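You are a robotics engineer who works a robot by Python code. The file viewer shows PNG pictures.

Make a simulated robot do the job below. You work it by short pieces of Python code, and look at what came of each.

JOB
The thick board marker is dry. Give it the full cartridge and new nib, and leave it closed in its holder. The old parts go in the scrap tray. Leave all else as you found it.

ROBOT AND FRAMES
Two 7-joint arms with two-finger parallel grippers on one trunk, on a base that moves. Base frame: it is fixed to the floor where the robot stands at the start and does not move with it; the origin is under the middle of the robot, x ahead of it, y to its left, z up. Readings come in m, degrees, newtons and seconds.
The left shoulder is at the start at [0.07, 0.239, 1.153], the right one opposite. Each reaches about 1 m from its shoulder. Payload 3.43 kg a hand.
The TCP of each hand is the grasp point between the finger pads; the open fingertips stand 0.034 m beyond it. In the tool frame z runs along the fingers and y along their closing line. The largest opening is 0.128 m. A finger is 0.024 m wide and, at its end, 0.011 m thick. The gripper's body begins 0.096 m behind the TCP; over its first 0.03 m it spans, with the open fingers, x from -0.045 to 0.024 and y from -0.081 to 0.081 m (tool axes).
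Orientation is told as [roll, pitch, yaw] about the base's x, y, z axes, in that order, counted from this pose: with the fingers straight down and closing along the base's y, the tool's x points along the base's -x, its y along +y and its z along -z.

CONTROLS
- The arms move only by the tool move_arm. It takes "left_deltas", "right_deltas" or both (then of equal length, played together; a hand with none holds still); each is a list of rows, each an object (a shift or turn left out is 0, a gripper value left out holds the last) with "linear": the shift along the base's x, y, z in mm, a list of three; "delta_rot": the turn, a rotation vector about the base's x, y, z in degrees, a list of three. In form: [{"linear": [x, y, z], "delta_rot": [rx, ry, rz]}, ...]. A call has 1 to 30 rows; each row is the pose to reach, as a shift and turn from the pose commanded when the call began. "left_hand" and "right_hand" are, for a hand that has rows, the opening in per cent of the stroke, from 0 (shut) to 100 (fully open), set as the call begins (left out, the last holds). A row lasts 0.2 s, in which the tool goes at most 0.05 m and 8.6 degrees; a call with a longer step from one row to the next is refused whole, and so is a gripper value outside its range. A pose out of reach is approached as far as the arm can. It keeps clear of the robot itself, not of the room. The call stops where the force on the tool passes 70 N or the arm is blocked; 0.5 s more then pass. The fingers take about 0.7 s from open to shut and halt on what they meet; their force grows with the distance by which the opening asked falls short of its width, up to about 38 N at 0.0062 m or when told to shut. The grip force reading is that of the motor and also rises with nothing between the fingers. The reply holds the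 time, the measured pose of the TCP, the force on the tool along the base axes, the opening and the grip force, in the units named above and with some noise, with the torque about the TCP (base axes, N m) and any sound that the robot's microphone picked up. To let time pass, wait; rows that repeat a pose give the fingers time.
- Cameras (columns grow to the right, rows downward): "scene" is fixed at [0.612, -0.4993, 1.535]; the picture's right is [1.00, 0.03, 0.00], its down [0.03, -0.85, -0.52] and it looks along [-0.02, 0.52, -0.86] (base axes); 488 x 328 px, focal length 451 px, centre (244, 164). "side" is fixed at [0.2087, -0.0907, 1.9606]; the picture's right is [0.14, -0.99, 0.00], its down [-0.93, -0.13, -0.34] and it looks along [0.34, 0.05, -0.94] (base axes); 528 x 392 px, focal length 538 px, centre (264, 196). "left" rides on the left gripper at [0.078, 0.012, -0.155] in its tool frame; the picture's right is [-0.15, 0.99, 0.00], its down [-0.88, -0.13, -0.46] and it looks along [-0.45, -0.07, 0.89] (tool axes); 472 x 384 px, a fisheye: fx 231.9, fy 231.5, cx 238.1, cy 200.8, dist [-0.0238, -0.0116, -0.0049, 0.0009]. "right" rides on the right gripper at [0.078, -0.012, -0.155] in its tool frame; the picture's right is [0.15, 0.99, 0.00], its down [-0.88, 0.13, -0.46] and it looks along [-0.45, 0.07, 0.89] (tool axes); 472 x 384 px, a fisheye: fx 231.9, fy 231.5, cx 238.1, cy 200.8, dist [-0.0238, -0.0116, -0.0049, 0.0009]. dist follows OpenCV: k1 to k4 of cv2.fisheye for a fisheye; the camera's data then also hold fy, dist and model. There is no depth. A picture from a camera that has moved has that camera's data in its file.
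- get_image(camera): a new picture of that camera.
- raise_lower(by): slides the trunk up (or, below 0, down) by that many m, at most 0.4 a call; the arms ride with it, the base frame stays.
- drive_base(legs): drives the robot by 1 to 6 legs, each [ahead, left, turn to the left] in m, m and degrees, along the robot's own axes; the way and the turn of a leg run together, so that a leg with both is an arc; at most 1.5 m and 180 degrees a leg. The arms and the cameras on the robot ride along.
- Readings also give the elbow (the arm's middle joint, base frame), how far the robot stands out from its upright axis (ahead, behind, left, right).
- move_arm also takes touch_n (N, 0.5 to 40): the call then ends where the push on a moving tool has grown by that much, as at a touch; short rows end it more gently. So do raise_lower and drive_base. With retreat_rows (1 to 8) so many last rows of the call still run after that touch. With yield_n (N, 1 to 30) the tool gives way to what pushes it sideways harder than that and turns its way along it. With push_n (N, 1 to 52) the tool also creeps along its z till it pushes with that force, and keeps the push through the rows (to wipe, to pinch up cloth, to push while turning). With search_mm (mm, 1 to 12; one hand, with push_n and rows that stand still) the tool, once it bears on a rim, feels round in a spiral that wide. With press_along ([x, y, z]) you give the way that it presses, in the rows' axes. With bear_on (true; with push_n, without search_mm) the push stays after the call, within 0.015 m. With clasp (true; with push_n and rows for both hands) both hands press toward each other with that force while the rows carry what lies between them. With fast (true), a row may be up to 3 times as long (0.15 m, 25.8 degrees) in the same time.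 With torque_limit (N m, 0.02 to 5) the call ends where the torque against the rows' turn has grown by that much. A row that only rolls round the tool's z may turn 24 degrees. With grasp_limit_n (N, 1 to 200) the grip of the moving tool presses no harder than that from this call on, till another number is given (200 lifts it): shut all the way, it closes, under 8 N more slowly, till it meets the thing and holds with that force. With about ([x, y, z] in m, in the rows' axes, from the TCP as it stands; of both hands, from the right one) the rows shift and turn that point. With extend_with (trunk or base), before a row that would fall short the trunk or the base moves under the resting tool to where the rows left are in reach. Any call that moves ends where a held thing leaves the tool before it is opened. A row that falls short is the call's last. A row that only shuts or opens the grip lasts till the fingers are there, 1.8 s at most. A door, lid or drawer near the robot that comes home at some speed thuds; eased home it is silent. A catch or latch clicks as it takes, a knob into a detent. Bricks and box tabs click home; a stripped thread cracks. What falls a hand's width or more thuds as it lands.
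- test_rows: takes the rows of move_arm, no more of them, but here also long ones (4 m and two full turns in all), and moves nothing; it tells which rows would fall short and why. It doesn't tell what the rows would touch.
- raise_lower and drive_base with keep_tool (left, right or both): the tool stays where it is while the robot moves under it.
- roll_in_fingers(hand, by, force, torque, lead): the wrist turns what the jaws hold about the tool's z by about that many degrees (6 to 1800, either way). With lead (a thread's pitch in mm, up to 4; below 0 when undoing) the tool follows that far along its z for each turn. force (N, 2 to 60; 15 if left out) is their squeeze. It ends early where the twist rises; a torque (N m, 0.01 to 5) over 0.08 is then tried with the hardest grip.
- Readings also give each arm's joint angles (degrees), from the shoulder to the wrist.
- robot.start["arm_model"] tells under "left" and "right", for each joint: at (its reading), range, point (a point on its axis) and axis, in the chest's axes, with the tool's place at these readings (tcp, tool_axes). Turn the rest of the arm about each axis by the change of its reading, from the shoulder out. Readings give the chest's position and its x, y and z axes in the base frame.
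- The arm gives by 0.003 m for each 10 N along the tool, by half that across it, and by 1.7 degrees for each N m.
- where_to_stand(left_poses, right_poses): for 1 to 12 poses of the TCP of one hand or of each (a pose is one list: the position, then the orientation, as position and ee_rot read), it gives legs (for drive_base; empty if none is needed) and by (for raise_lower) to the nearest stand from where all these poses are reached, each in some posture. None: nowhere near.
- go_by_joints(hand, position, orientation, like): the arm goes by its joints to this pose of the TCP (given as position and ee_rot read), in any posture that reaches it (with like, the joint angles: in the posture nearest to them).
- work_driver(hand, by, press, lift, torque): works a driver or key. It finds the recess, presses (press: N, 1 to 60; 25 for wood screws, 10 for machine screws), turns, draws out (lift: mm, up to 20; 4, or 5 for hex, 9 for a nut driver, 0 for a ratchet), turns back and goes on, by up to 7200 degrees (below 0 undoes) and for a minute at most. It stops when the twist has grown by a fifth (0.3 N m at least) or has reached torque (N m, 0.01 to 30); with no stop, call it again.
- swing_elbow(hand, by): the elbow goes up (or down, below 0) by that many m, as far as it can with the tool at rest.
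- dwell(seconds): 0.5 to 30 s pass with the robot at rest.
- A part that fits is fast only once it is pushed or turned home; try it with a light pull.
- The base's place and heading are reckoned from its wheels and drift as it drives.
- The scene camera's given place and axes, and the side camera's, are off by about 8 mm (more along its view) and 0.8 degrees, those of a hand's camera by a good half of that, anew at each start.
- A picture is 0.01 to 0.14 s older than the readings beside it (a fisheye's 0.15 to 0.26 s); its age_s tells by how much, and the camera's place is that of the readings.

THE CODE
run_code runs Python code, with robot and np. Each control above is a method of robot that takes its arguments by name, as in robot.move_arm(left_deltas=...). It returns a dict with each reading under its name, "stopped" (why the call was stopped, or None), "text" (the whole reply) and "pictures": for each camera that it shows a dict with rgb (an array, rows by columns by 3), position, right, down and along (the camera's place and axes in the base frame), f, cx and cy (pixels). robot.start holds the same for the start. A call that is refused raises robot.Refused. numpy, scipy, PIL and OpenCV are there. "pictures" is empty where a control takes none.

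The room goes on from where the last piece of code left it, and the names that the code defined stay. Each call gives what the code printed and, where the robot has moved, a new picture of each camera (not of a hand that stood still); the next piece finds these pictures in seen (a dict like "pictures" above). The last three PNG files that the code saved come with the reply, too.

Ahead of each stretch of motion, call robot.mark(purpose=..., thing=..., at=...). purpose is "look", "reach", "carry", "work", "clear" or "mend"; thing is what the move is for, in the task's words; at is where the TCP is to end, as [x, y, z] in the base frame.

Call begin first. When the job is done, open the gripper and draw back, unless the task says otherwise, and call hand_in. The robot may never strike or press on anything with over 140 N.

Request:
begin()

```text
The code runs in /workdir/runs/start0.
time_s: 0.0
left_position: [0.6441, 0.1682, 1.0153]
left_ee_rot: [0.0, 0.1, 0.1]
left_contact_force: [-0.3, 0.2, 0.3]
left_moment: [0.01, -0.02, 0.0]
left_finger_gap: 0.1281
left_gripper_force: 0.1
left_joint angles: [84.3, 29.5, -64.8, 91.9, 85.3, -112.4, 60.4]
left_elbow: [0.4577, 0.4263, 1.1267]
right_position: [0.4155, -0.3154, 1.026]
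right_ee_rot: [-0.1, 0.1, 0.0]
right_contact_force: [-0.6, -0.6, 0.0]
right_moment: [-0.03, -0.02, 0.0]
right_finger_gap: 0.1282
right_gripper_force: 0.1
right_joint angles: [74.9, 59.8, -48.9, 134.4, -75.3, 115.1, -104.9]
right_elbow: [0.3035, -0.5983, 1.1129]
trunk travel left (down, up): [-0.633, 0.307]
robot x, y, heading: [0.0025, 0.0005, -0.0]
stands out: [0.699, 0.299, 0.508, 0.678]
chest position: [0.0041, -0.0017, 1.1533]
chest axes: [[1.0, 0.0, -0.004], [0.0, 1.0, 0.0007], [0.004, -0.0007, 1.0]]
at 0 s; pictures: scene, right, left, side
```

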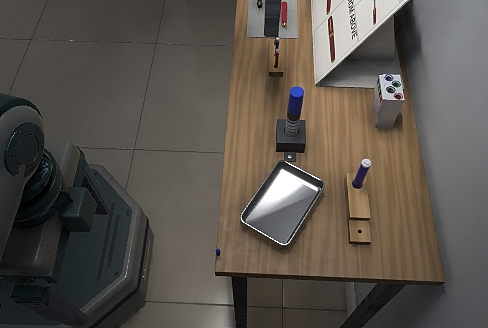

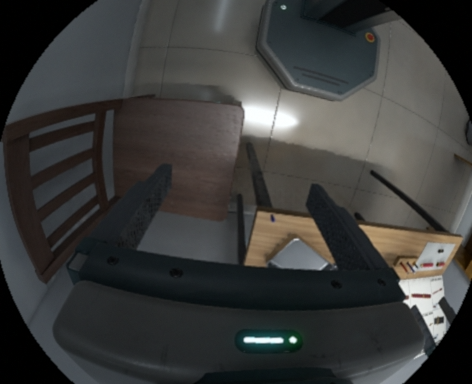

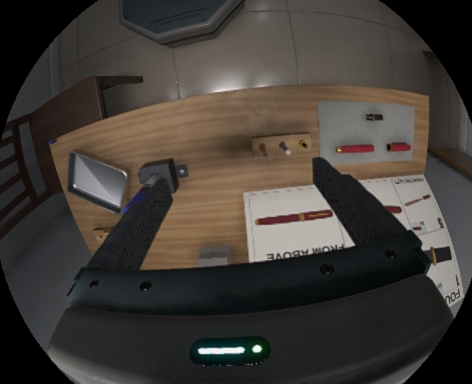

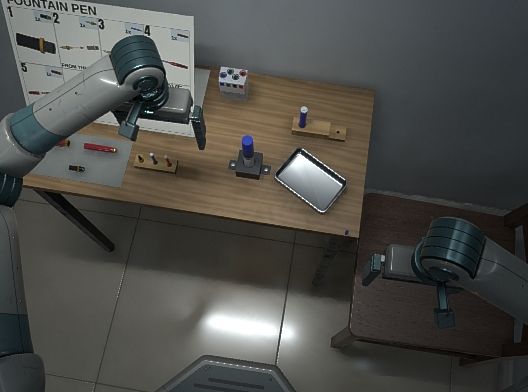

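```python
from PIL import Image
import cv2
S=robot.start
print(S.keys())
for k,p in S['pictures'].items():
    print(k,{a:(b if a!='rgb' else b.shape) for a,b in p.items()})
print(S['arm_model'])
def crop(p,box,sc,name):
    im=Image.fromarray(p['rgb'] if isinstance(p,dict) else p).crop(box)
    im=im.resize((int(im.width*sc),int(im.height*sc)),Image.BICUBIC); im.save(name)
P=S['pictures']
crop(P['scene'],(200,60,450,290),4.5,'a.png')
crop(P['side'],(200,50,390,250),5.5,'b.png')
crop(P['left'],(40,80,472,320),3,'c.png')
```

```text
dict_keys(['stopped', 'text', 'time_s', 'left_position', 'left_ee_rot', 'left_contact_force', 'left_moment', 'left_finger_gap', 'left_gripper_force', 'left_joint angles', 'left_elbow', 'right_position', 'right_ee_rot', 'right_contact_force', 'right_moment', 'right_finger_gap', 'right_gripper_force', 'right_joint angles', 'right_elbow', 'trunk travel left (down, up)', 'robot x, y, heading', 'stands out', 'chest position', 'chest axes', 'pictures', 'arm_model'])
scene {'position': array([ 0.612 , -0.4993,  1.535 ]), 'right': array([0.9995, 0.0317, 0.    ]), 'down': array([ 0.0271, -0.855 , -0.5179]), 'along': array([-0.0164,  0.5176, -0.8554]), 'f': 450.6, 'cx': 244.0, 'cy': 164.0, 'age_s': 0.048, 'rgb': (328, 488, 3)}
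right {'position': array([ 0.3399, -0.3277,  1.1802]), 'right': array([-0.1466,  0.9892,  0.0016]), 'down': array([0.8805, 0.1297, 0.4559]), 'along': array([ 0.4507,  0.0682, -0.89  ]), 'f': 231.9, 'cx': 238.1, 'cy': 200.8, 'fy': 231.5, 'dist': array([-0.0238, -0.0116, -0.0049,  0.0009]), 'model': 'fisheye', 'age_s': 0.197, 'rgb': (384, 472, 3)}
left {'position': array([0.5681, 0.1785, 1.1727]), 'right': array([ 1.462e-01,  9.893e-01, -6.000e-04]), 'down': array([ 0.8811, -0.1299,  0.4547]), 'along': array([ 0.4497, -0.067 , -0.8906]), 'f': 231.9, 'cx': 238.1, 'cy': 200.8, 'fy': 231.5, 'dist': array([-0.0238, -0.0116, -0.0049,  0.0009]), 'model': 'fisheye', 'age_s': 0.227, 'rgb': (384, 472, 3)}
side {'position': array([ 0.2087, -0.0907,  1.9606]), 'right': array([ 0.1402, -0.9901,  0.    ]), 'down': array([-0.9315, -0.1319, -0.3389]), 'along': array([ 0.3355,  0.0475, -0.9408]), 'f': 538.5, 'cx': 264.0, 'cy': 196.0, 'age_s': 0.05, 'rgb': (392, 528, 3)}
{'left': {'at': [84.34, 29.47, -64.85, 91.89, 85.27, -112.36, 60.41], 'range': [[-66.0, 170.0], [-23.0, 147.0], [-147.0, 147.0], [2.0, 144.0], [-164.0, 164.0], [-115.0, 115.0], [-172.0, 172.0]], 'point': [[0.0654, 0.1641, 0.0005], [0.0654, 0.2403, 0.0004], [0.1768, 0.3035, -0.0102], [0.4524, 0.4253, -0.0226], [0.5302, 0.354, 0.0165], [0.6343, 0.17, 0.1044], [0.6347, 0.17, 0.0494]], 'axis': [[0.0, -1.0, 0.0007], [0.0947, 0.0007, 0.9955], [-0.8667, -0.4919, 0.0828], [0.1224, -0.3707, -0.9206], [-0.4548, 0.8035, -0.3841], [-0.8691, -0.4947, -0.0059], [-0.0071, 0.0005, 1.0]], 'slides': [False, False, False, False, False, False, False], 'tcp': [0.636, 0.1699, -0.1316], 'tool_axes': [[-1.0, -0.0009, -0.0071], [-0.0009, 1.0, -0.0005], [0.0071, -0.0005, -1.0]]}, 'right': {'at': [74.93, 59.79, -48.86, 134.37, -75.33, 115.09, -104.93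], 'range': [[-66.0, 170.0], [-23.0, 147.0], [-147.0, 147.0], [2.0, 144.0], [-164.0, 164.0], [-115.0, 115.0], [-172.0, 172.0]], 'point': [[0.0654, -0.1624, 0.0007], [0.0654, -0.2386, 0.0008], [0.1279, -0.3497, -0.0157], [0.2997, -0.5965, -0.0388], [0.3541, -0.5137, 0.0146], [0.4068, -0.3133, 0.1119], [0.4072, -0.3133, 0.0569]], 'axis': [[0.0, -1.0, 0.0007], [-0.2562, -0.0007, -0.9666], [0.4863, -0.8643, -0.1283], [-0.3566, -0.3303, 0.8739], [0.2302, 0.8755, 0.4248], [-0.9662, 0.2575, -0.0071], [0.0071, -0.001, -1.0]], 'slides': [False, False, False, False, False, False, False], 'tcp': [0.4085, -0.3135, -0.1241], 'tool_axes': [[-1.0, -0.0002, -0.0071], [-0.0002, 1.0, -0.001], [0.0071, -0.001, -1.0]]}}
at 0 s; pictures: a.png, b.png, c.png
```

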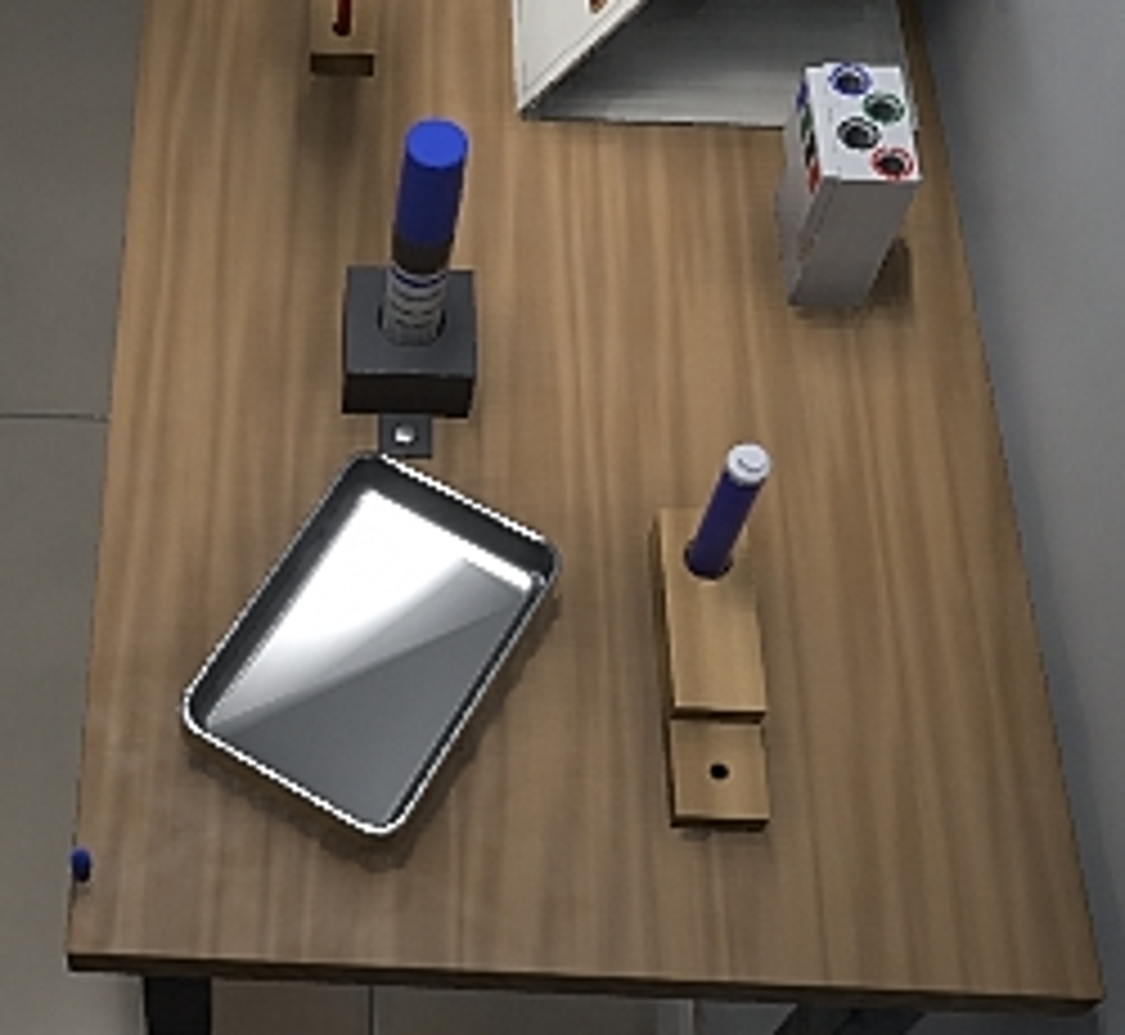

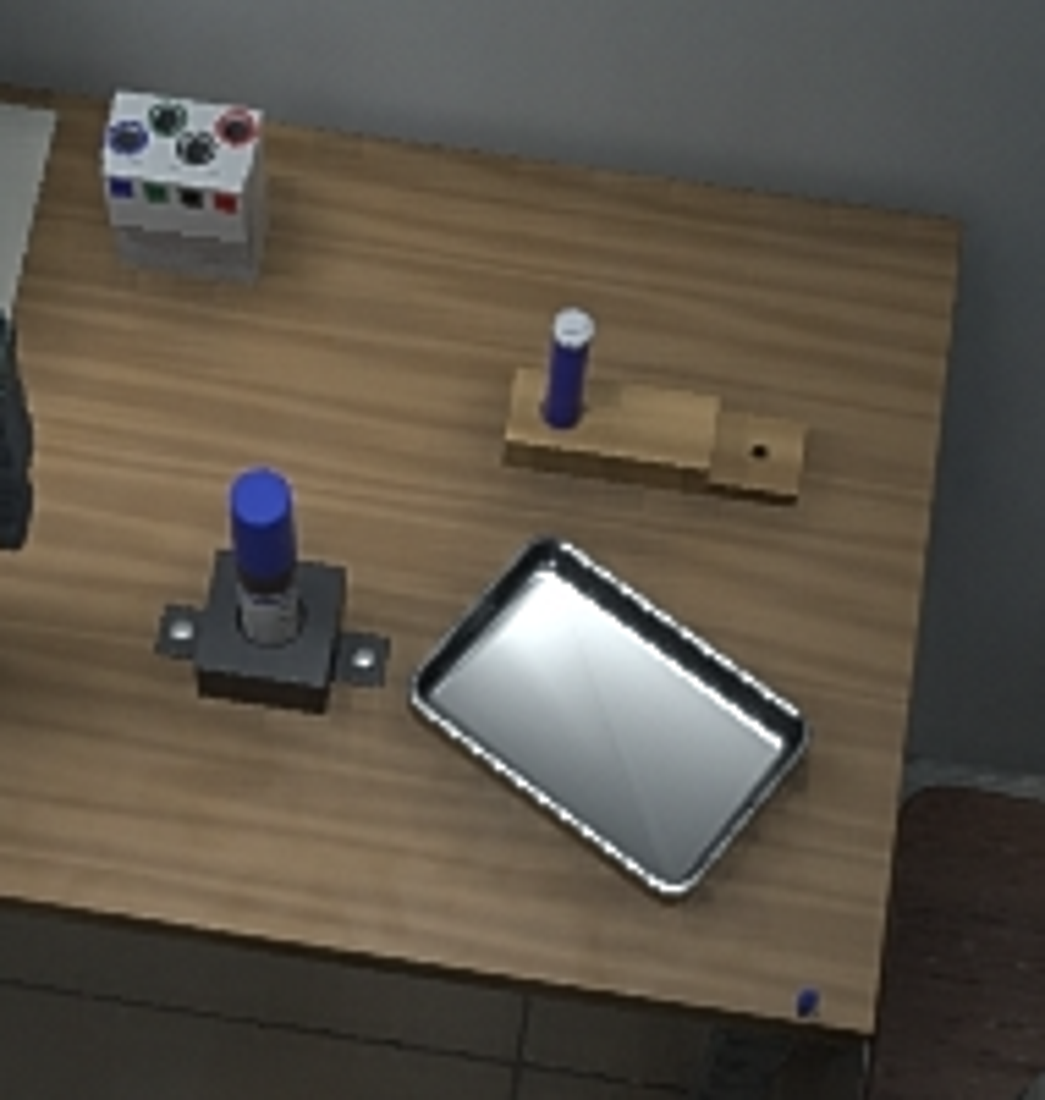

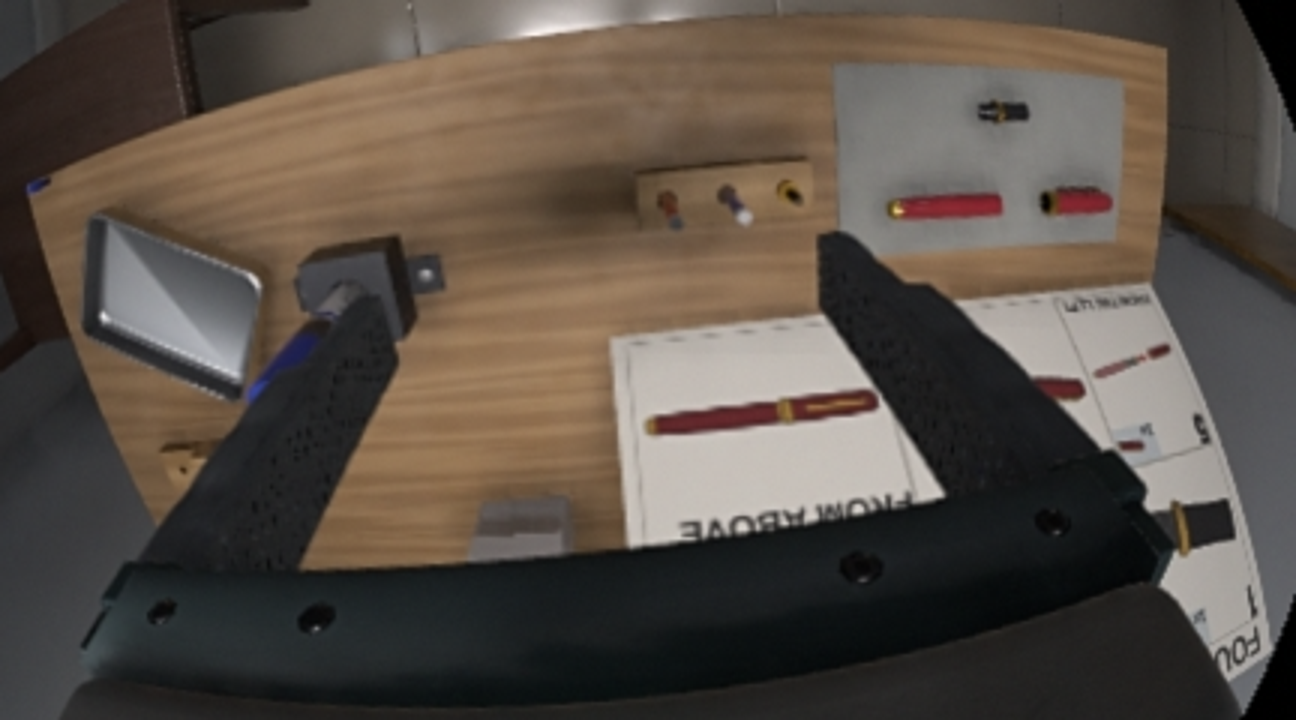

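```python
def grab(cam,n=6):
    ps=[robot.get_image(camera=cam)['pictures'][cam] for _ in range(n)]
    p=dict(ps[-1]); p['rgb']=np.mean([q['rgb'].astype(float) for q in ps],0).round().astype(np.uint8)
    for k in ('position','right','down','along'): p[k]=np.mean([q[k] for q in ps],0)
    return p
sc0=grab('scene',8); sd0=grab('side',8); l0=grab('left',6); r0=grab('right',6)
def ray(p,u,v):
    if p.get('model')=='fisheye':
        K=np.array([[p['f'],0,p['cx']],[0,p['fy'],p['cy']],[0,0,1]])
        x,y=cv2.fisheye.undistortPoints(np.array([[[u,v]]],float),K,np.array(p['dist'],float))[0,0]
    else: x,y=(u-p['cx'])/p['f'],(v-p['cy'])/p['f']
    d=x*np.array(p['right'])+y*np.array(p['down'])+np.array(p['along'])
    return np.array(p['position'],float),d/np.linalg.norm(d)
def proj(p,X):
    d=np.array(X,float)-p['position']; x,y,z=d@p['right'],d@p['down'],d@p['along']
    if p.get('model')=='fisheye':
        r=np.hypot(x,y); th=np.arctan2(r,z); k=p['dist']
        td=th*(1+k[0]*th**2+k[1]*th**4+k[2]*th**6+k[3]*th**8)
        return np.array([p['cx']+p['f']*td*x/r,p['cy']+p['fy']*td*y/r])
    return np.array([p['cx']+p['f']*x/z,p['cy']+p['f']*y/z])
def tri(*obs):
    A=np.zeros((3,3));b=np.zeros(3);R=[ray(*o) for o in obs]
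    for o,d in R:
        M=np.eye(3)-np.outer(d,d);A+=M;b+=M@o
    X=np.linalg.solve(A,b)
    return X.round(4),[round(float(np.linalg.norm(np.cross(X-o,d))),4) for o,d in R]
def atz(p,u,v,z):
    o,d=ray(p,u,v); return (o+d*(z-o[2])/d[2]).round(4)
from PIL import ImageDraw
def zoom(p,box,sc,name=None,step=10,gam=1.0,marks=()):
    a=p['rgb'] if isinstance(p,dict) else p
    a=(255*(a/255.)**gam).astype(np.uint8)
    im=Image.fromarray(a).crop(box); im=im.resize((int(im.width*sc),int(im.height*sc)),Image.BICUBIC)
    d=ImageDraw.Draw(im)
    for x in range((box[0]//step+1)*step,box[2],step):
        X=(x-box[0]+.5)*sc; d.line([(X,0),(X,7)],fill='yellow'); d.text((X-8,8),str(x),fill='yellow')
    for y in range((box[1]//step+1)*step,box[3],step):
        Y=(y-box[1]+.5)*sc; d.line([(0,Y),(7,Y)],fill='yellow'); d.text((9,Y-5),str(y),fill='yellow')
    for m in marks:
        X=(m[0]-box[0]+.5)*sc;Y=(m[1]-box[1]+.5)*sc; d.ellipse([X-2,Y-2,X+2,Y+2],fill='lime')
    if name: im.save(name)
    return im
def side_by(ims,name):
    W=sum(i.width for i in ims);H=max(i.height for i in ims);o=Image.new('RGB',(W,H));x=0
    for i in ims:o.paste(i,(x,0));x+=i.width
    o.save(name)
side_by([zoom(sc0,(268,78,318,168),11,gam=.7),zoom(sd0,(222,125,277,190),11,gam=.7)],'a.png')
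side_by([zoom(sc0,(205,240,235,280),15),zoom(sd0,(335,220,365,245),15),zoom(r0,(255,203,285,233),15)],'b.png')
side_by([zoom(sc0,(335,150,385,252),9),zoom(sd0,(285,100,355,150),11)],'c.png')
```

```text
at 0 s; pictures: a.png, b.png, c.png
```

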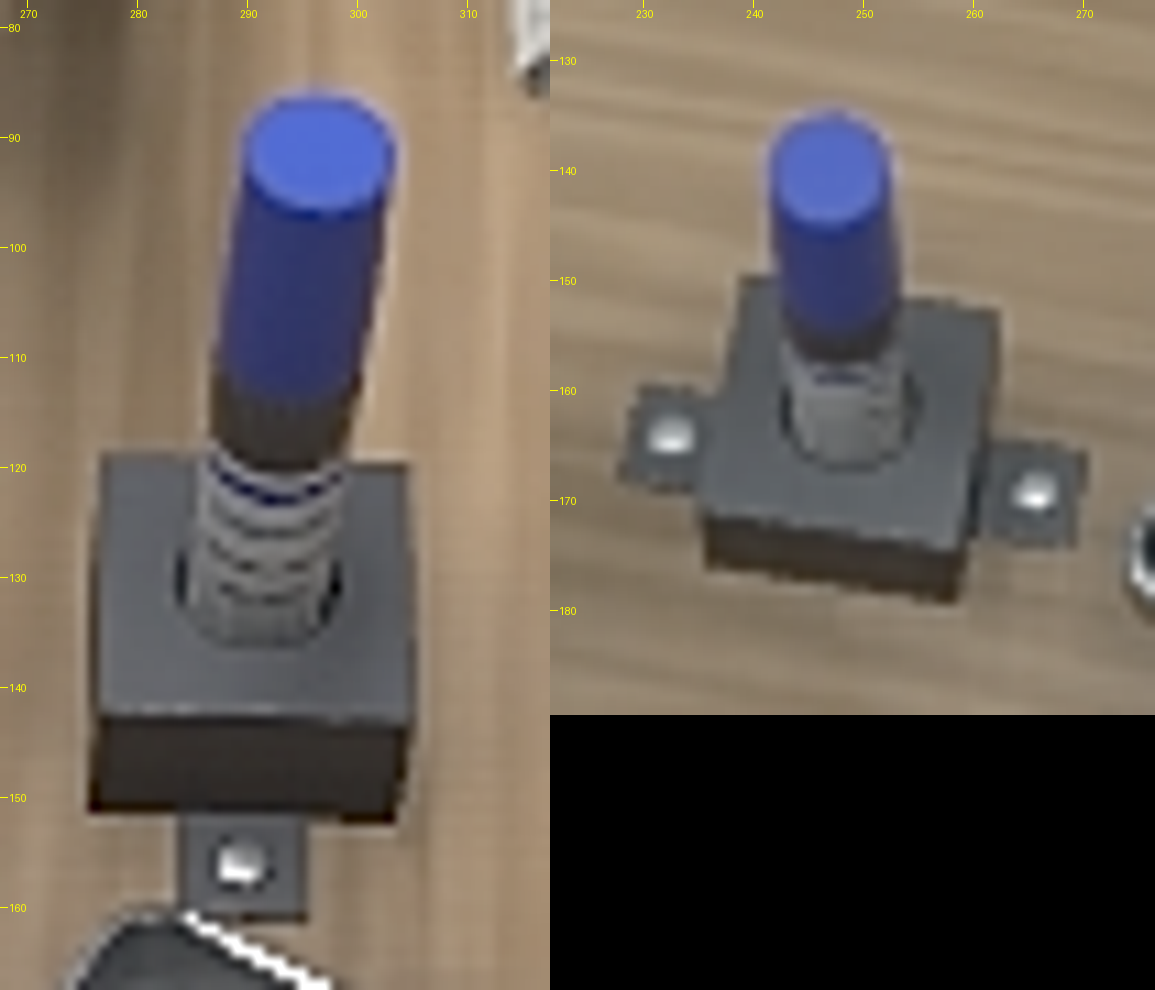

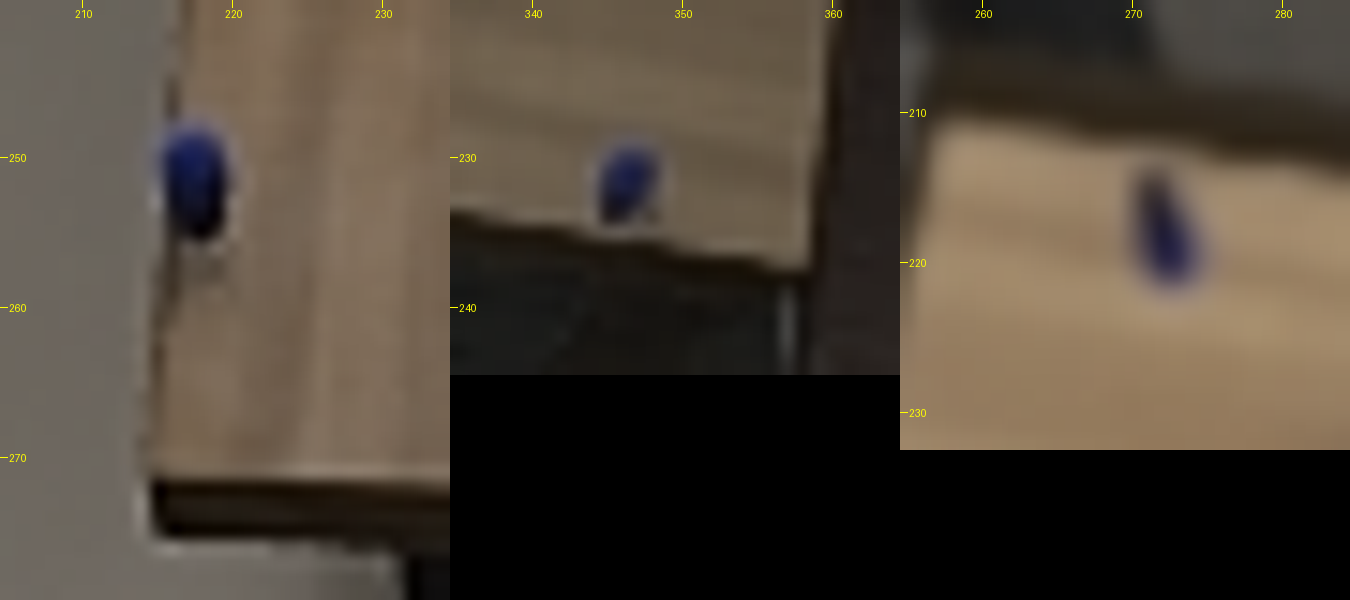

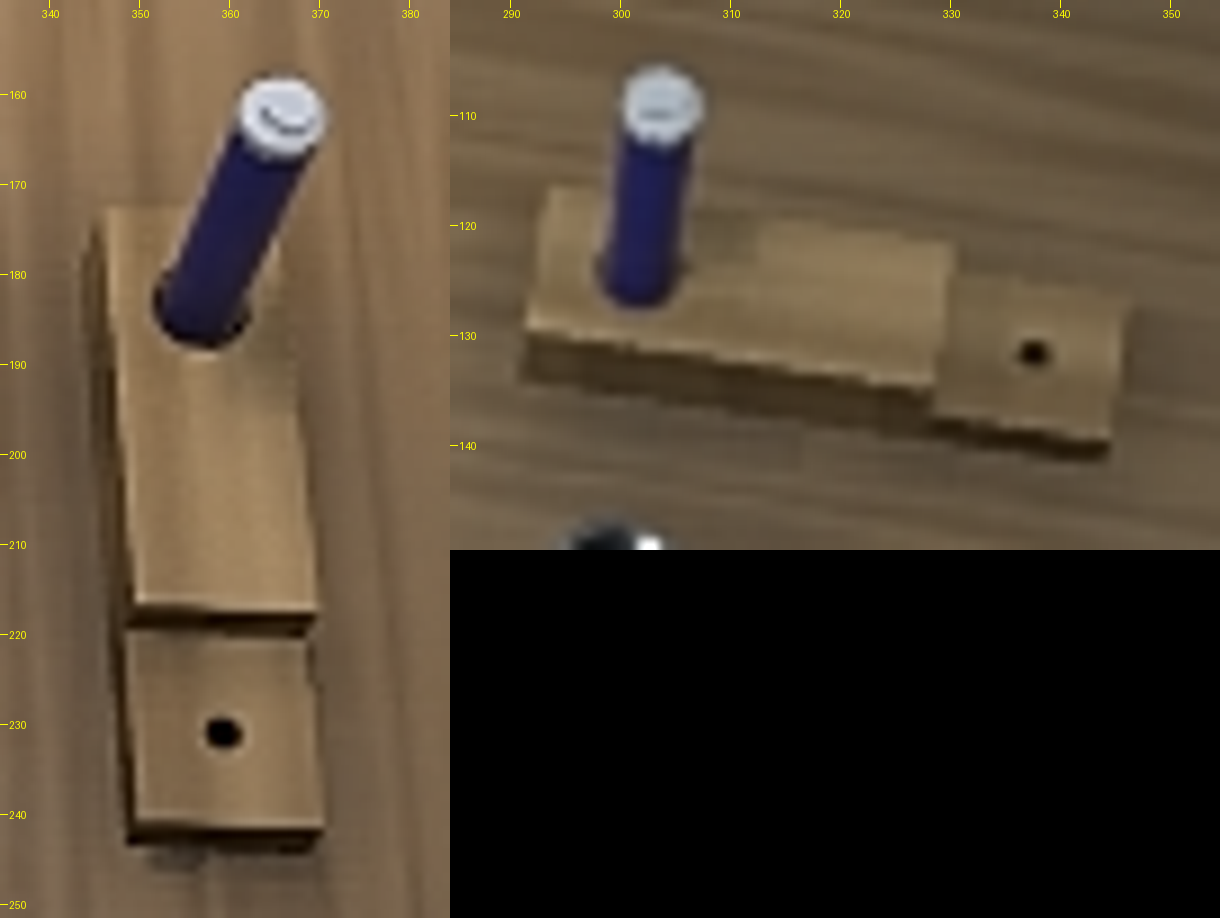

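```python
print('captop',tri((sc0,296.5,91.3),(sd0,246.8,139.8)))
print('bolt',tri((sc0,289.4,155.8),(sd0,265.6,169.3)))
print('holder top corner near-right',tri((sc0,276.4,142.5),(sd0,259.2,174.4)))
print('holder top corner far-right',tri((sc0,305.2,143),(sd0,262.3,152.7)))
print('holder top corner near-left',tri((sc0,276.7,118.7),(sd0,235.3,171.2)))
print('holder top corner far-left',tri((sc0,304.5,119.6),(sd0,238.8,149.6)))
print('holder bottom near-right',tri((sc0,275.5,151.3),(sd0,258.6,179.3)))
print('cart top',tri((sc0,366,161.5),(sd0,303.7,108.3)))
print('hole',tri((sc0,359.3,231),(sd0,337.6,131.6)))
print('block corner',tri((sc0,349.5,216.6),(sd0,328.5,134.7)), tri((sc0,346.3,172.6),(sd0,291.5,129.5)))
print('table corner',tri((sc0,214.6,271.4),(sd0,358.3,237.5)),tri((sc0,214.6,271.4),(sd0,358.3,237.5),(r0,256.7,210.3)))
print('table far corner',tri((sc0,444,281.5),(sd0,374.2,89.8)))
print('nib base',tri((sc0,217.8,253.7),(sd0,345.8,233),(r0,271.3,215)))
print('nib top',tri((sc0,217.4,249.8),(sd0,346.8,230.8),(r0,272.7,220.5)))
side_by([zoom(l0,(40,125,120,255),8,gam=.7),zoom(l0,(110,145,200,225),8,gam=.7)],'a.png')
zoom(sd0,(0,0,220,200),5.5,'b.png',step=20)
```

```text
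captop (array([0.6888, 0.0128, 0.9383]), [0.0033, 0.0033])
bolt (array([ 0.688 , -0.0276,  0.7943]), [0.0031, 0.0031])
holder top corner near-right (array([ 0.6612, -0.0167,  0.8235]), [0.0034, 0.0034])
holder top corner far-right (array([ 0.716 , -0.0159,  0.8229]), [0.0032, 0.0032])
holder top corner near-left (array([0.6616, 0.0386, 0.8244]), [0.0027, 0.0027])
holder top corner far-left (array([0.7165, 0.0393, 0.8229]), [0.0029, 0.0029])
holder bottom near-right (array([ 0.6618, -0.0151,  0.7904]), [0.0037, 0.0037])
cart top (array([ 0.8066, -0.0965,  0.891 ]), [0.0028, 0.0028])
hole (array([ 0.8058, -0.1844,  0.802 ]), [0.0026, 0.0026])
block corner (array([ 0.7883, -0.163 ,  0.8142]), [0.0027, 0.0027]) (array([ 0.7897, -0.0747,  0.8149]), [0.0022, 0.0022])
table corner (array([ 0.5568, -0.2581,  0.7844]), [0.0032, 0.0032]) (array([ 0.5567, -0.258 ,  0.7835]), [0.0031, 0.0033, 0.0004])
table far corner (array([ 0.9426, -0.2648,  0.786 ]), [0.0022, 0.0022])
nib base (array([ 0.5608, -0.2283,  0.7888]), [0.0033, 0.0039, 0.0009])
nib top (array([ 0.561 , -0.228 ,  0.8079]), [0.0034, 0.0035, 0.0005])
at 0 s; pictures: a.png, b.png
```

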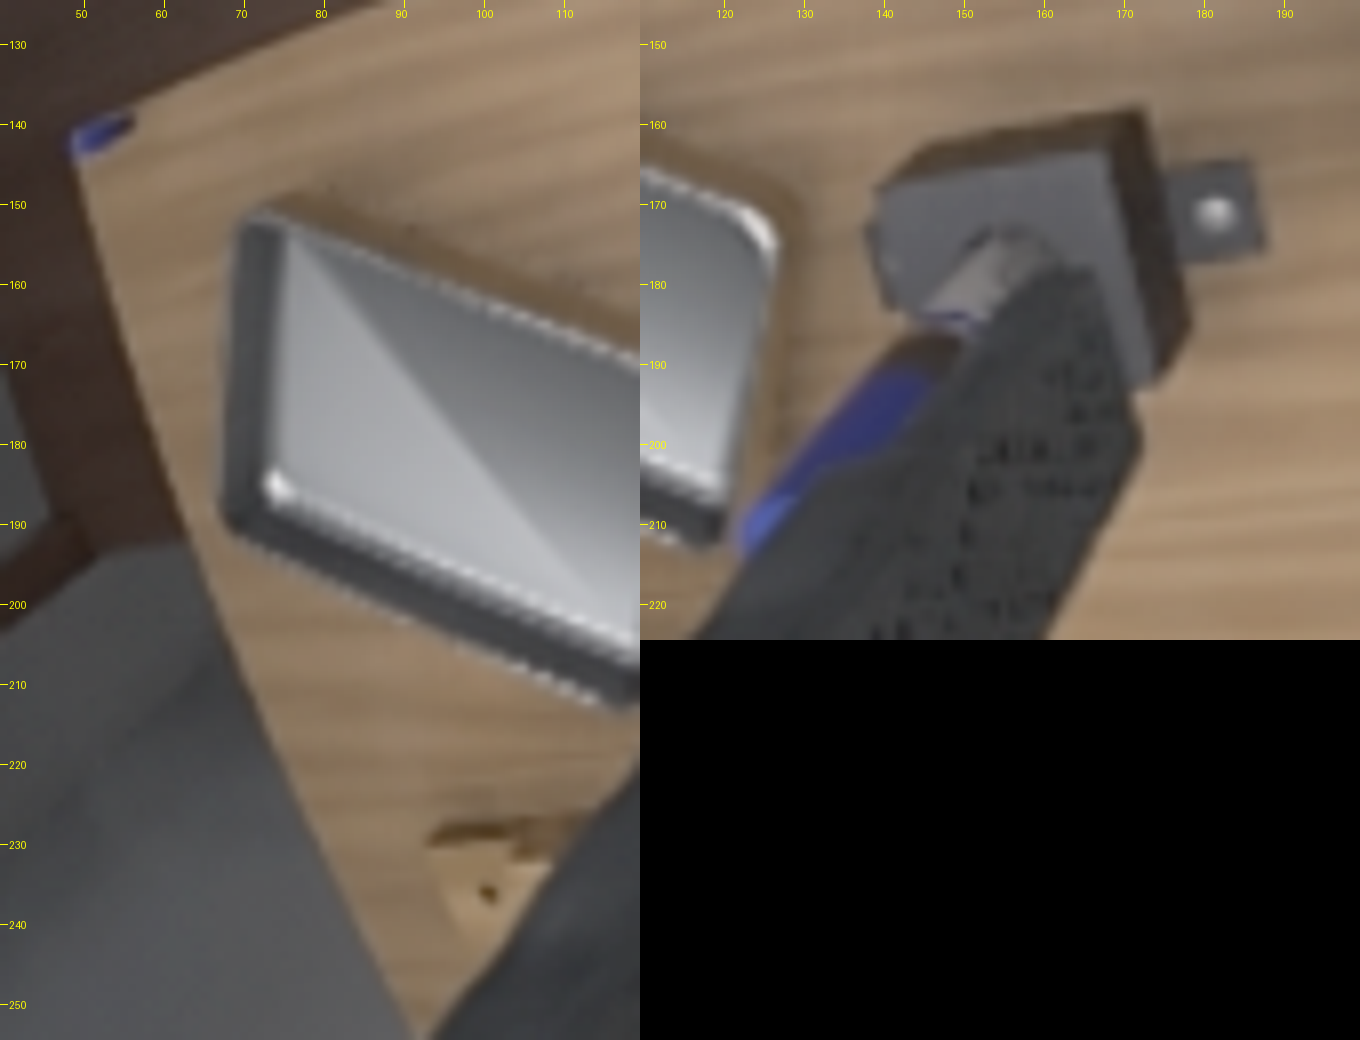

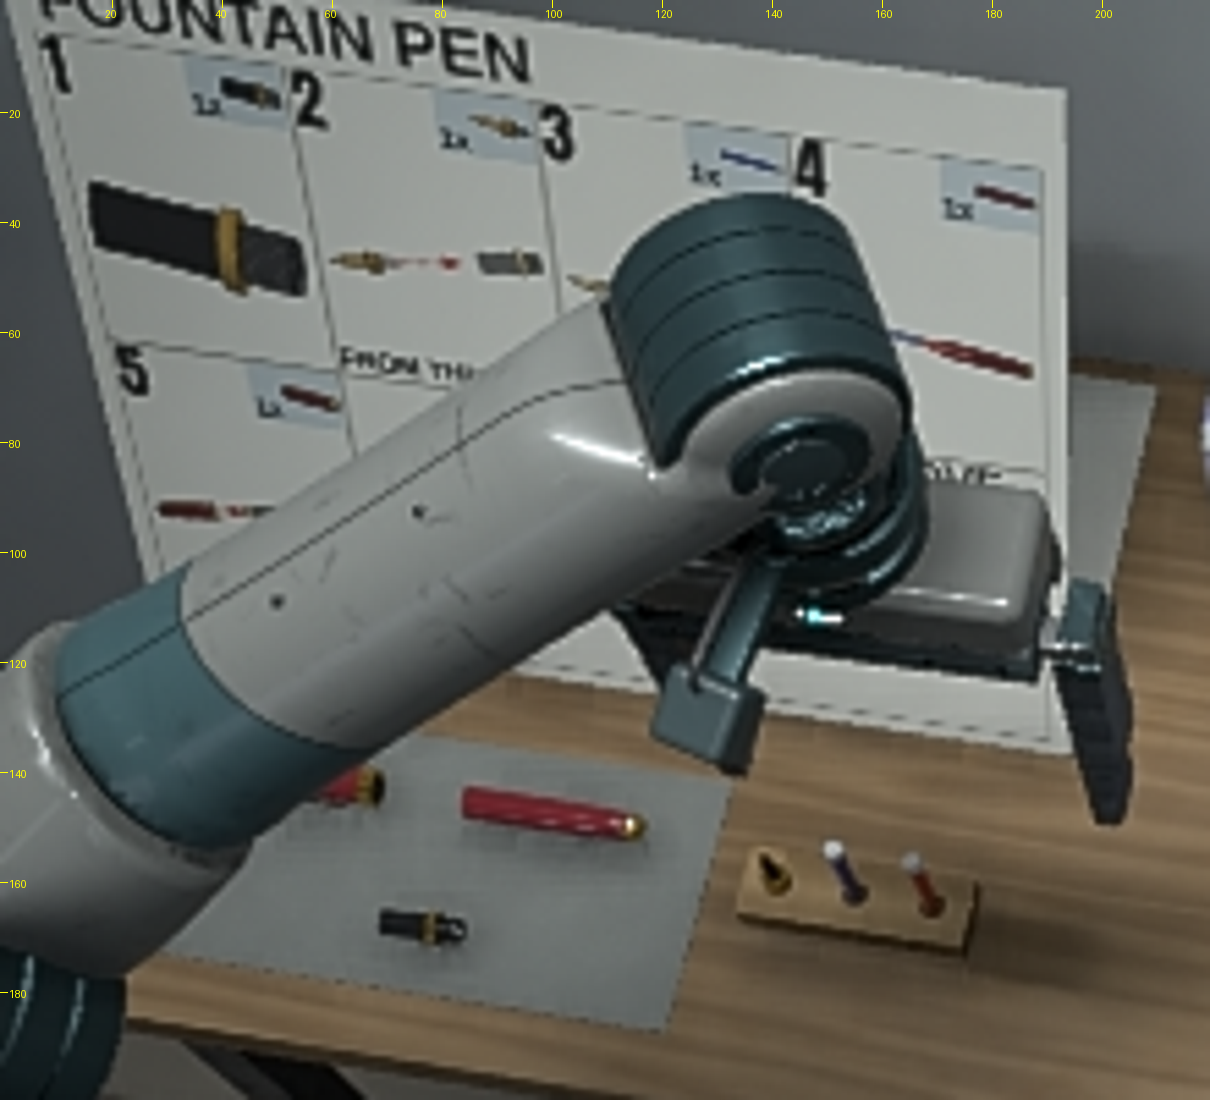

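```python
from scipy.spatial.transform import Rotation as Rot, Slerp
from scipy.optimize import least_squares
R0=np.diag([-1.,1,-1])
def Rof(e): return Rot.from_euler('xyz',e,degrees=True).as_matrix()@R0
def eof(R): return Rot.from_matrix(R@R0).as_euler('xyz',degrees=True)
AM=S['arm_model']
def fk(h,q,chest=np.array([0.004,-0.002,1.153])):
    m=AM[h];R=np.eye(3);t=np.zeros(3);pts=[]
    for i in range(7):
        a=np.array(m['axis'][i]);p=np.array(m['point'][i]);pts.append(R@p+t+chest)
        Ri=Rot.from_rotvec(a/np.linalg.norm(a)*np.radians(q[i]-m['at'][i])).as_matrix()
        t=t+R@(p-Ri@p);R=R@Ri
    return R@np.array(m['tcp'])+t+chest,R@np.array(m['tool_axes']).T,np.array(pts)
def ik(h,pos,R,q0,chest=np.array([0.004,-0.002,1.153])):
    lo,hi=np.array(AM[h]['range']).T
    def f(q):
        p,Rq,_=fk(h,q,chest); return np.r_[(p-pos)*1000,Rot.from_matrix(Rq@R.T).as_rotvec()*200,(q-q0)*0.003]
    r=least_squares(f,np.clip(q0,lo+1e-3,hi-1e-3),bounds=(lo,hi)); return r.x,np.linalg.norm(r.fun[:6])
rng=np.random.default_rng(0)
lo,hi=np.array(AM['left']['range']).T
for a in (10,35):
    R=Rof([0,78,180-a]);pos=np.array([0.689,0.012,0.845])-0.016*R[:,2]
    print('a',a,pos.round(3),R[:,2].round(2),R[:,0].round(2))
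    for i in range(10):
        q,e=ik('left',pos,R,rng.uniform(lo,hi) if i else np.array(AM['left']['at']),np.array([0.08,0,1.2]))
        if e<1: print(q.round(0),fk('left',q,np.array([0.08,0,1.2]))[2][3].round(2))
rp=[[0.689,0.012,0.89,0,0,0],[0.689,0.012,1.0,0,0,0],[0.806,-0.096,0.89,0,0,0],[0.806,-0.096,0.98,0,0,0],[0.561,-0.228,0.83,0,0,0],[0.67,-0.13,0.84,0,0,0]]
print(robot.where_to_stand(left_poses=[[0.676,0.021,0.848,0,78,145]],right_poses=rp)['text'])
for p in rp:
    print(p,robot.test_rows(right_deltas=[{'linear':list((np.array(p[:3])-S['right_position'])*1000)}])['text'])
# obstacles
print('rack red top',tri((sc0,276.5,53),(sd0,165.3,156.5)),'card corner',tri((sc0,314.5,85),(sd0,194,136)))
```

```text
a 10 [0.674 0.015 0.848] [ 0.96 -0.17 -0.21] [ 0.2  -0.04  0.98]
[  8.  10. -44. 116. 144.  53.  46.] [0.23 0.29 0.78]
[  88.    1. -147.  116.   -4. -102.  -36.] [0.57 0.23 1.16]
[ -7. -19. -15. 116. -13. -35. 172.] [0.13 0.1  0.8 ]
[   8.    9.  -43.  116.  -36.  -53. -136.] [0.23 0.29 0.78]
a 35 [0.676 0.021 0.848] [ 0.8  -0.56 -0.21] [ 0.17 -0.12  0.98]
[ -1. -23.   6. 116.  37. -60. 123.] [0.17 0.08 0.8 ]
[ 26.  33. -60. 116. 164.  36.  56.] [0.32 0.45 0.87]
[   6.   15.  -29.  116. -164.   36.    2.] [0.22 0.33 0.79]
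[ 53.  38. -96. 116. -33. -48. -86.] [0.43 0.48 0.98]
[ -1. -23.   6. 116.  37. -60. 123.] [0.17 0.08 0.8 ]
[  18.   28.  -48.  116.   -5.  -34. -143.] [0.29 0.42 0.83]
legs: [[0.15, 0.0, 0.0]]
by: 0.0
[0.689, 0.012, 0.89, 0, 0, 0] every row is in reach
[0.689, 0.012, 1.0, 0, 0, 0] every row is in reach
[0.806, -0.096, 0.89, 0, 0, 0] every row is in reach
[0.806, -0.096, 0.98, 0, 0, 0] every row is in reach
[0.561, -0.228, 0.83, 0, 0, 0] every row is in reach
[0.67, -0.13, 0.84, 0, 0, 0] every row is in reach
rack red top (array([0.6632, 0.1969, 0.846 ]), [0.0057, 0.0057]) card corner (array([0.7466, 0.1533, 0.7969]), [0.0045, 0.0045])
at 0 s; pictures: scene, side
```

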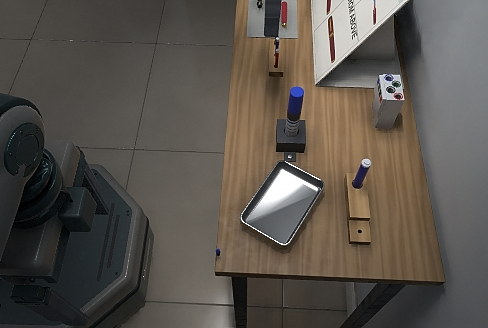

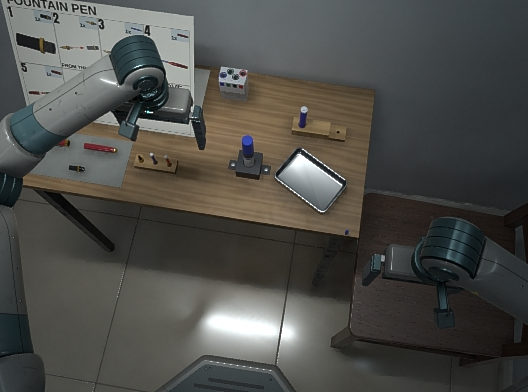

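```python
CMD={h:[np.array(S[h+'_position'],float),Rof([0,0,0])] for h in ('left','right')}
LAST={'r':S}
def ease(t): return 0.5*(t+ t*t*(3-2*t))
def path(h,pos,R=None,n=None,via=(),sp=0.03,fp=ease,fr=ease,start=None):
    p0,Ra=start or CMD[h]; R=Ra if R is None else R
    pts=np.array([p0,*via,pos],float)
    def bez(t):
        q=pts.copy()
        while len(q)>1:q=q[:-1]*(1-t)+q[1:]*t
        return q[0]
    ts=np.linspace(0,1,201);B=np.array([bez(t) for t in ts]);L=np.r_[0,np.cumsum(np.linalg.norm(np.diff(B,axis=0),axis=1))]
    rv=Rot.from_matrix(R@Ra.T).as_rotvec()
    if n is None:n=int(max(2,np.ceil(L[-1]/sp),np.ceil(np.degrees(np.linalg.norm(rv))/6.6)))
    out=[]
    for i in range(1,n+1):
        s=fp(i/n)*L[-1]
        out.append((np.array([np.interp(s,L,B[:,k]) for k in range(3)]) if L[-1]>1e-9 else pts[-1],Rot.from_rotvec(rv*fr(i/n)).as_matrix()@Ra))
    return out
def rows(h,ps):
    p0,Ra=CMD[h]
    return [{'linear':[float(x) for x in (p-p0)*1000],'delta_rot':[float(x) for x in np.degrees(Rot.from_matrix(R@Ra.T).as_rotvec())]} for p,R in ps]
def rep(r,hs=('left','right')):
    print('t',r.get('time_s'),'stopped:',r['stopped'])
    for h in hs:
        if h+'_position' in r: print(' ',h,r[h+'_position'],r[h+'_ee_rot'],'F',r[h+'_contact_force'],'M',r[h+'_moment'],'gap',r[h+'_finger_gap'],'gf',r[h+'_gripper_force'])
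    for ln in r['text'].split('\n'):
        if not ln.startswith(('left_','right_','time_s','trunk','robot x','stands','chest')): print('  >',ln)
def go(left=None,right=None,**kw):
    a={}
    if left:a['left_deltas']=rows('left',left)
    if right:a['right_deltas']=rows('right',right)
    r=robot.move_arm(**a,**kw);LAST['r']=r
    for h,ps in (('left',left),('right',right)):
        if ps:
            if r['stopped'] or 'push_n' in kw or 'yield_n' in kw: CMD[h]=[np.array(r[h+'_position'],float),Rof(r[h+'_ee_rot'])]
            else: CMD[h]=[ps[-1][0].copy(),ps[-1][1].copy()]
    rep(r);return r
def hold(h,n=1): return [(CMD[h][0].copy(),CMD[h][1].copy())]*n
def pct(w): return float(w/0.128*100)
def aty(p,u,v,y):
    o,d=ray(p,u,v); return (o+d*(y-o[1])/d[1]).round(4)
print('edges',aty(sc0,296.5,96.5,0.0006),aty(sc0,293.7,114.2,0.0006),aty(sc0,292.7,120.3,0.0006),aty(sc0,291,136.3,0.0006))
M=np.array([0.689,0.0125,0])
RL=Rof([0,78,150])
pre=M+[0,0,0.847]-0.085*RL[:,2]
n=25
pl=path('left',pre,RL,n=n,via=[[0.56,0.15,1.0],[0.57,0.08,0.885]])
pr=path('right',M+[0,0,1.0],n=n,via=[[0.62,-0.2,1.05]],fp=lambda t:t*t*(3-2*t))
for (a,Ra),(b,Rb) in list(zip(pl,pr))[::3]:
    ca=a+Ra@[0.078,0.012,-0.155];cb=b+Rb@[0.078,-0.012,-0.155]
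    PA=[ca]+[a+Ra@[0,y,z] for y in(-.08,0,.08) for z in (-.11,-.2)]+[a];PB=[cb]+[b+Rb@[0,y,z] for y in(-.08,0,.08) for z in (-.11,-.2)]+[b]
    print(a.round(3),Ra[:,2].round(2),'cam',ca.round(2),'d',round(min(np.linalg.norm(x-y) for x in PA for y in PB),3))
print(robot.test_rows(left_deltas=rows('left',pl),right_deltas=rows('right',pr))['text'])
q=np.array(AM['left']['at'])
for a,Ra in pl[::3]:
    q,e=ik('left',a,Ra,q);print(q.round(0),round(e,2))
```

```text
edges [6.859e-01 6.000e-04 9.362e-01] [6.858e-01 6.000e-04 8.868e-01] [6.857e-01 6.000e-04 8.685e-01] [6.871e-01 6.000e-04 8.171e-01]
[0.639 0.167 1.014] [-0.01 -0.04 -1.  ] cam [0.56 0.18 1.17] d 0.397
[0.621 0.161 1.007] [-0.03 -0.2  -0.98] cam [0.55 0.18 1.16] d 0.384
[0.601 0.149 0.992] [-0.   -0.4  -0.92] cam [0.53 0.19 1.15] d 0.354
[0.587 0.133 0.969] [ 0.09 -0.59 -0.8 ] cam [0.51 0.18 1.12] d 0.318
[0.581 0.114 0.942] [ 0.25 -0.73 -0.64] cam [0.5  0.18 1.08] d 0.283
[0.583 0.095 0.914] [ 0.44 -0.76 -0.48] cam [0.49 0.16 1.04] d 0.233
[0.592 0.077 0.891] [ 0.63 -0.7  -0.34] cam [0.48 0.14 1.01] d 0.189
[0.604 0.063 0.873] [ 0.76 -0.59 -0.25] cam [0.49 0.13 0.99] d 0.167
[0.617 0.054 0.865] [ 0.85 -0.49 -0.21] cam [0.49 0.11 0.97] d 0.159
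every row is in reach
[  83.   30.  -64.   92.   86. -111.   63.] 0.0
[  79.   34.  -60.   96.   90. -106.   75.] 0.0
[ 72.  38. -54. 102.  93. -96.  90.] 0.0
[ 62.  43. -49. 110.  91. -82. 106.] 0.0
[ 49.  45. -44. 117.  83. -66. 124.] 0.0
[ 34.  42. -36. 123.  66. -55. 145.] 0.0
[ 20.  31. -28. 125.  45. -52. 161.] 0.0
[ 11.  18. -22. 125.  29. -51. 170.] 0.0
[  7.   6. -17. 123.  19. -50. 172.] 0.0
at 0 s; pictures: scene, side
```

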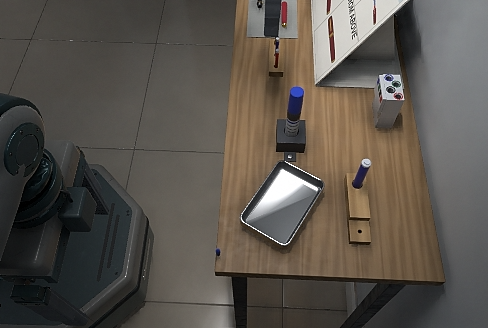

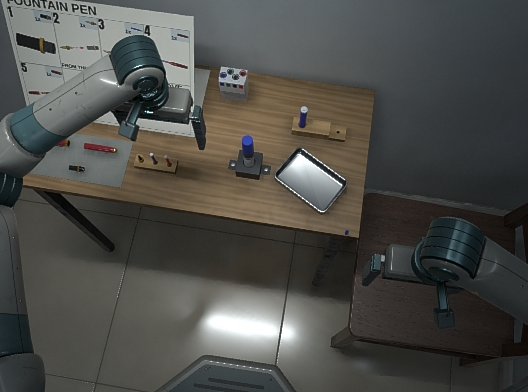

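```python
n=29
pl=path('left',pre,RL,n=n,via=[[0.56,0.15,1.0],[0.57,0.08,0.885]])
rv=Rot.from_matrix(RL@R0.T).as_rotvec();ang=np.linalg.norm(rv);rv2=-rv/ang*(2*np.pi-ang);print(np.degrees(ang))
fr=lambda t:0.65*t+0.35*t*t*(3-2*t)
pl=[(p,Rot.from_rotvec(rv2*fr((i+1)/n)).as_matrix()@R0) for i,(p,_) in enumerate(pl)]
pr=path('right',M+[0,0,1.0],n=n,via=[[0.62,-0.2,1.05]],fp=lambda t:t*t*(3-2*t))
q=np.array(AM['left']['at'])
for (a,Ra),(b,Rb) in list(zip(pl,pr))[::2]:
    ca=a+Ra@[0.078,0.012,-0.155];cb=b+Rb@[0.078,-0.012,-0.155]
    PA=[ca]+[a+Ra@[0,y,z] for y in(-.08,0,.08) for z in (-.11,-.2)]+[a];PB=[cb]+[b+Rb@[0,y,z] for y in(-.08,0,.08) for z in (-.11,-.2)]+[b]
    q,e=ik('left',a,Ra,q)
    print(a.round(3),Ra[:,2].round(2),'cam',ca.round(2),'d',round(min(np.linalg.norm(x-y) for x in PA for y in PB),3),q.round(0),round(e,1),fk('left',q)[2][3].round(2))
print(robot.test_rows(left_deltas=rows('left',pl),right_deltas=rows('right',pr))['text'])
print('card top corner',aty(sd0,194,16,0.153))
```

```text
156.79271736687363
[0.64  0.167 1.014] [ 0.02  0.05 -1.  ] cam [0.56 0.18 1.17] d 0.379 [  85.   29.  -67.   92.   84. -113.   57.] 0.0 [0.46 0.42 1.13]
[0.63  0.164 1.012] [ 0.06  0.16 -0.98] cam [0.55 0.17 1.16] d 0.334 [  87.   28.  -71.   96.   81. -115.   53.] 0.0 [0.46 0.41 1.14]
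[0.619 0.16  1.006] [ 0.14  0.28 -0.95] cam [0.53 0.16 1.16] d 0.279 [  90.   27.  -78.  101.   79. -115.   48.] 0.0 [0.47 0.4  1.16]
[0.607 0.154 0.998] [ 0.24  0.38 -0.89] cam [0.51 0.15 1.14] d 0.224 [  93.   25.  -85.  106.   76. -115.   44.] 0.0 [0.47 0.39 1.18]
[0.597 0.145 0.987] [ 0.36  0.46 -0.81] cam [0.49 0.13 1.13] d 0.194 [  95.   22.  -93.  112.   71. -115.   39.] 0.0 [0.48 0.37 1.19]
[0.589 0.136 0.973] [ 0.5   0.5  -0.71] cam [0.48 0.12 1.11] d 0.195 [  97.   19. -101.  117.   64. -115.   34.] 0.0 [0.48 0.35 1.2 ]
[0.584 0.125 0.958] [ 0.64  0.49 -0.59] cam [0.46 0.12 1.08] d 0.161 [  98.   16. -109.  122.   56. -115.   29.] 0.0 [0.49 0.32 1.21]
[0.581 0.114 0.942] [ 0.76  0.44 -0.48] cam [0.45 0.11 1.06] d 0.156 [  99.   12. -118.  126.   47. -115.   24.] 0.0 [0.49 0.3  1.21]
[0.582 0.103 0.926] [ 0.87  0.33 -0.37] cam [0.45 0.11 1.04] d 0.167 [ 101.    8. -128.  129.   37. -113.   18.] 0.0 [0.49 0.27 1.21]
[0.584 0.092 0.911] [ 0.94  0.19 -0.28] cam [0.45 0.11 1.02] d 0.177 [ 102.    4. -138.  130.   26. -111.   13.] 0.0 [0.49 0.24 1.22]
[0.589 0.082 0.897] [ 0.98  0.04 -0.22] cam [0.45 0.11 1.  ] d 0.189 [ 102.    1. -147.  130.   15. -109.    6.] 0.0 [0.49 0.23 1.22]
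[0.595 0.073 0.885] [ 0.98 -0.12 -0.18] cam [0.46 0.11 0.99] d 0.181 [  98.    8. -147.  129.   -2. -106.  -13.] 0.0 [0.5  0.28 1.18]
[0.602 0.065 0.875] [ 0.95 -0.27 -0.17] cam [0.47 0.11 0.98] d 0.169 [  96.   14. -147.  128.  -15.  -97.  -27.] 0.0 [0.49 0.32 1.17]
[0.61  0.059 0.869] [ 0.9  -0.39 -0.19] cam [0.48 0.11 0.97] d 0.162 [  96.   18. -147.  126.  -23.  -86.  -37.] 0.0 [0.48 0.36 1.17]
[0.617 0.054 0.865] [ 0.85 -0.49 -0.21] cam [0.49 0.11 0.97] d 0.159 [  96.   22. -147.  123.  -29.  -76.  -44.] 0.0 [0.47 0.38 1.17]
left hand would fall short: row 25, 26 (row 25: the arm would meet the robot's body; short by 0.0 m and 8.0 degrees; another posture of the arm reaches the last pose; with extend_with the robot looks for a place from which the rows are in reach)
card top corner [0.9041 0.153  1.0452]
at 0 s; pictures: scene, side
```

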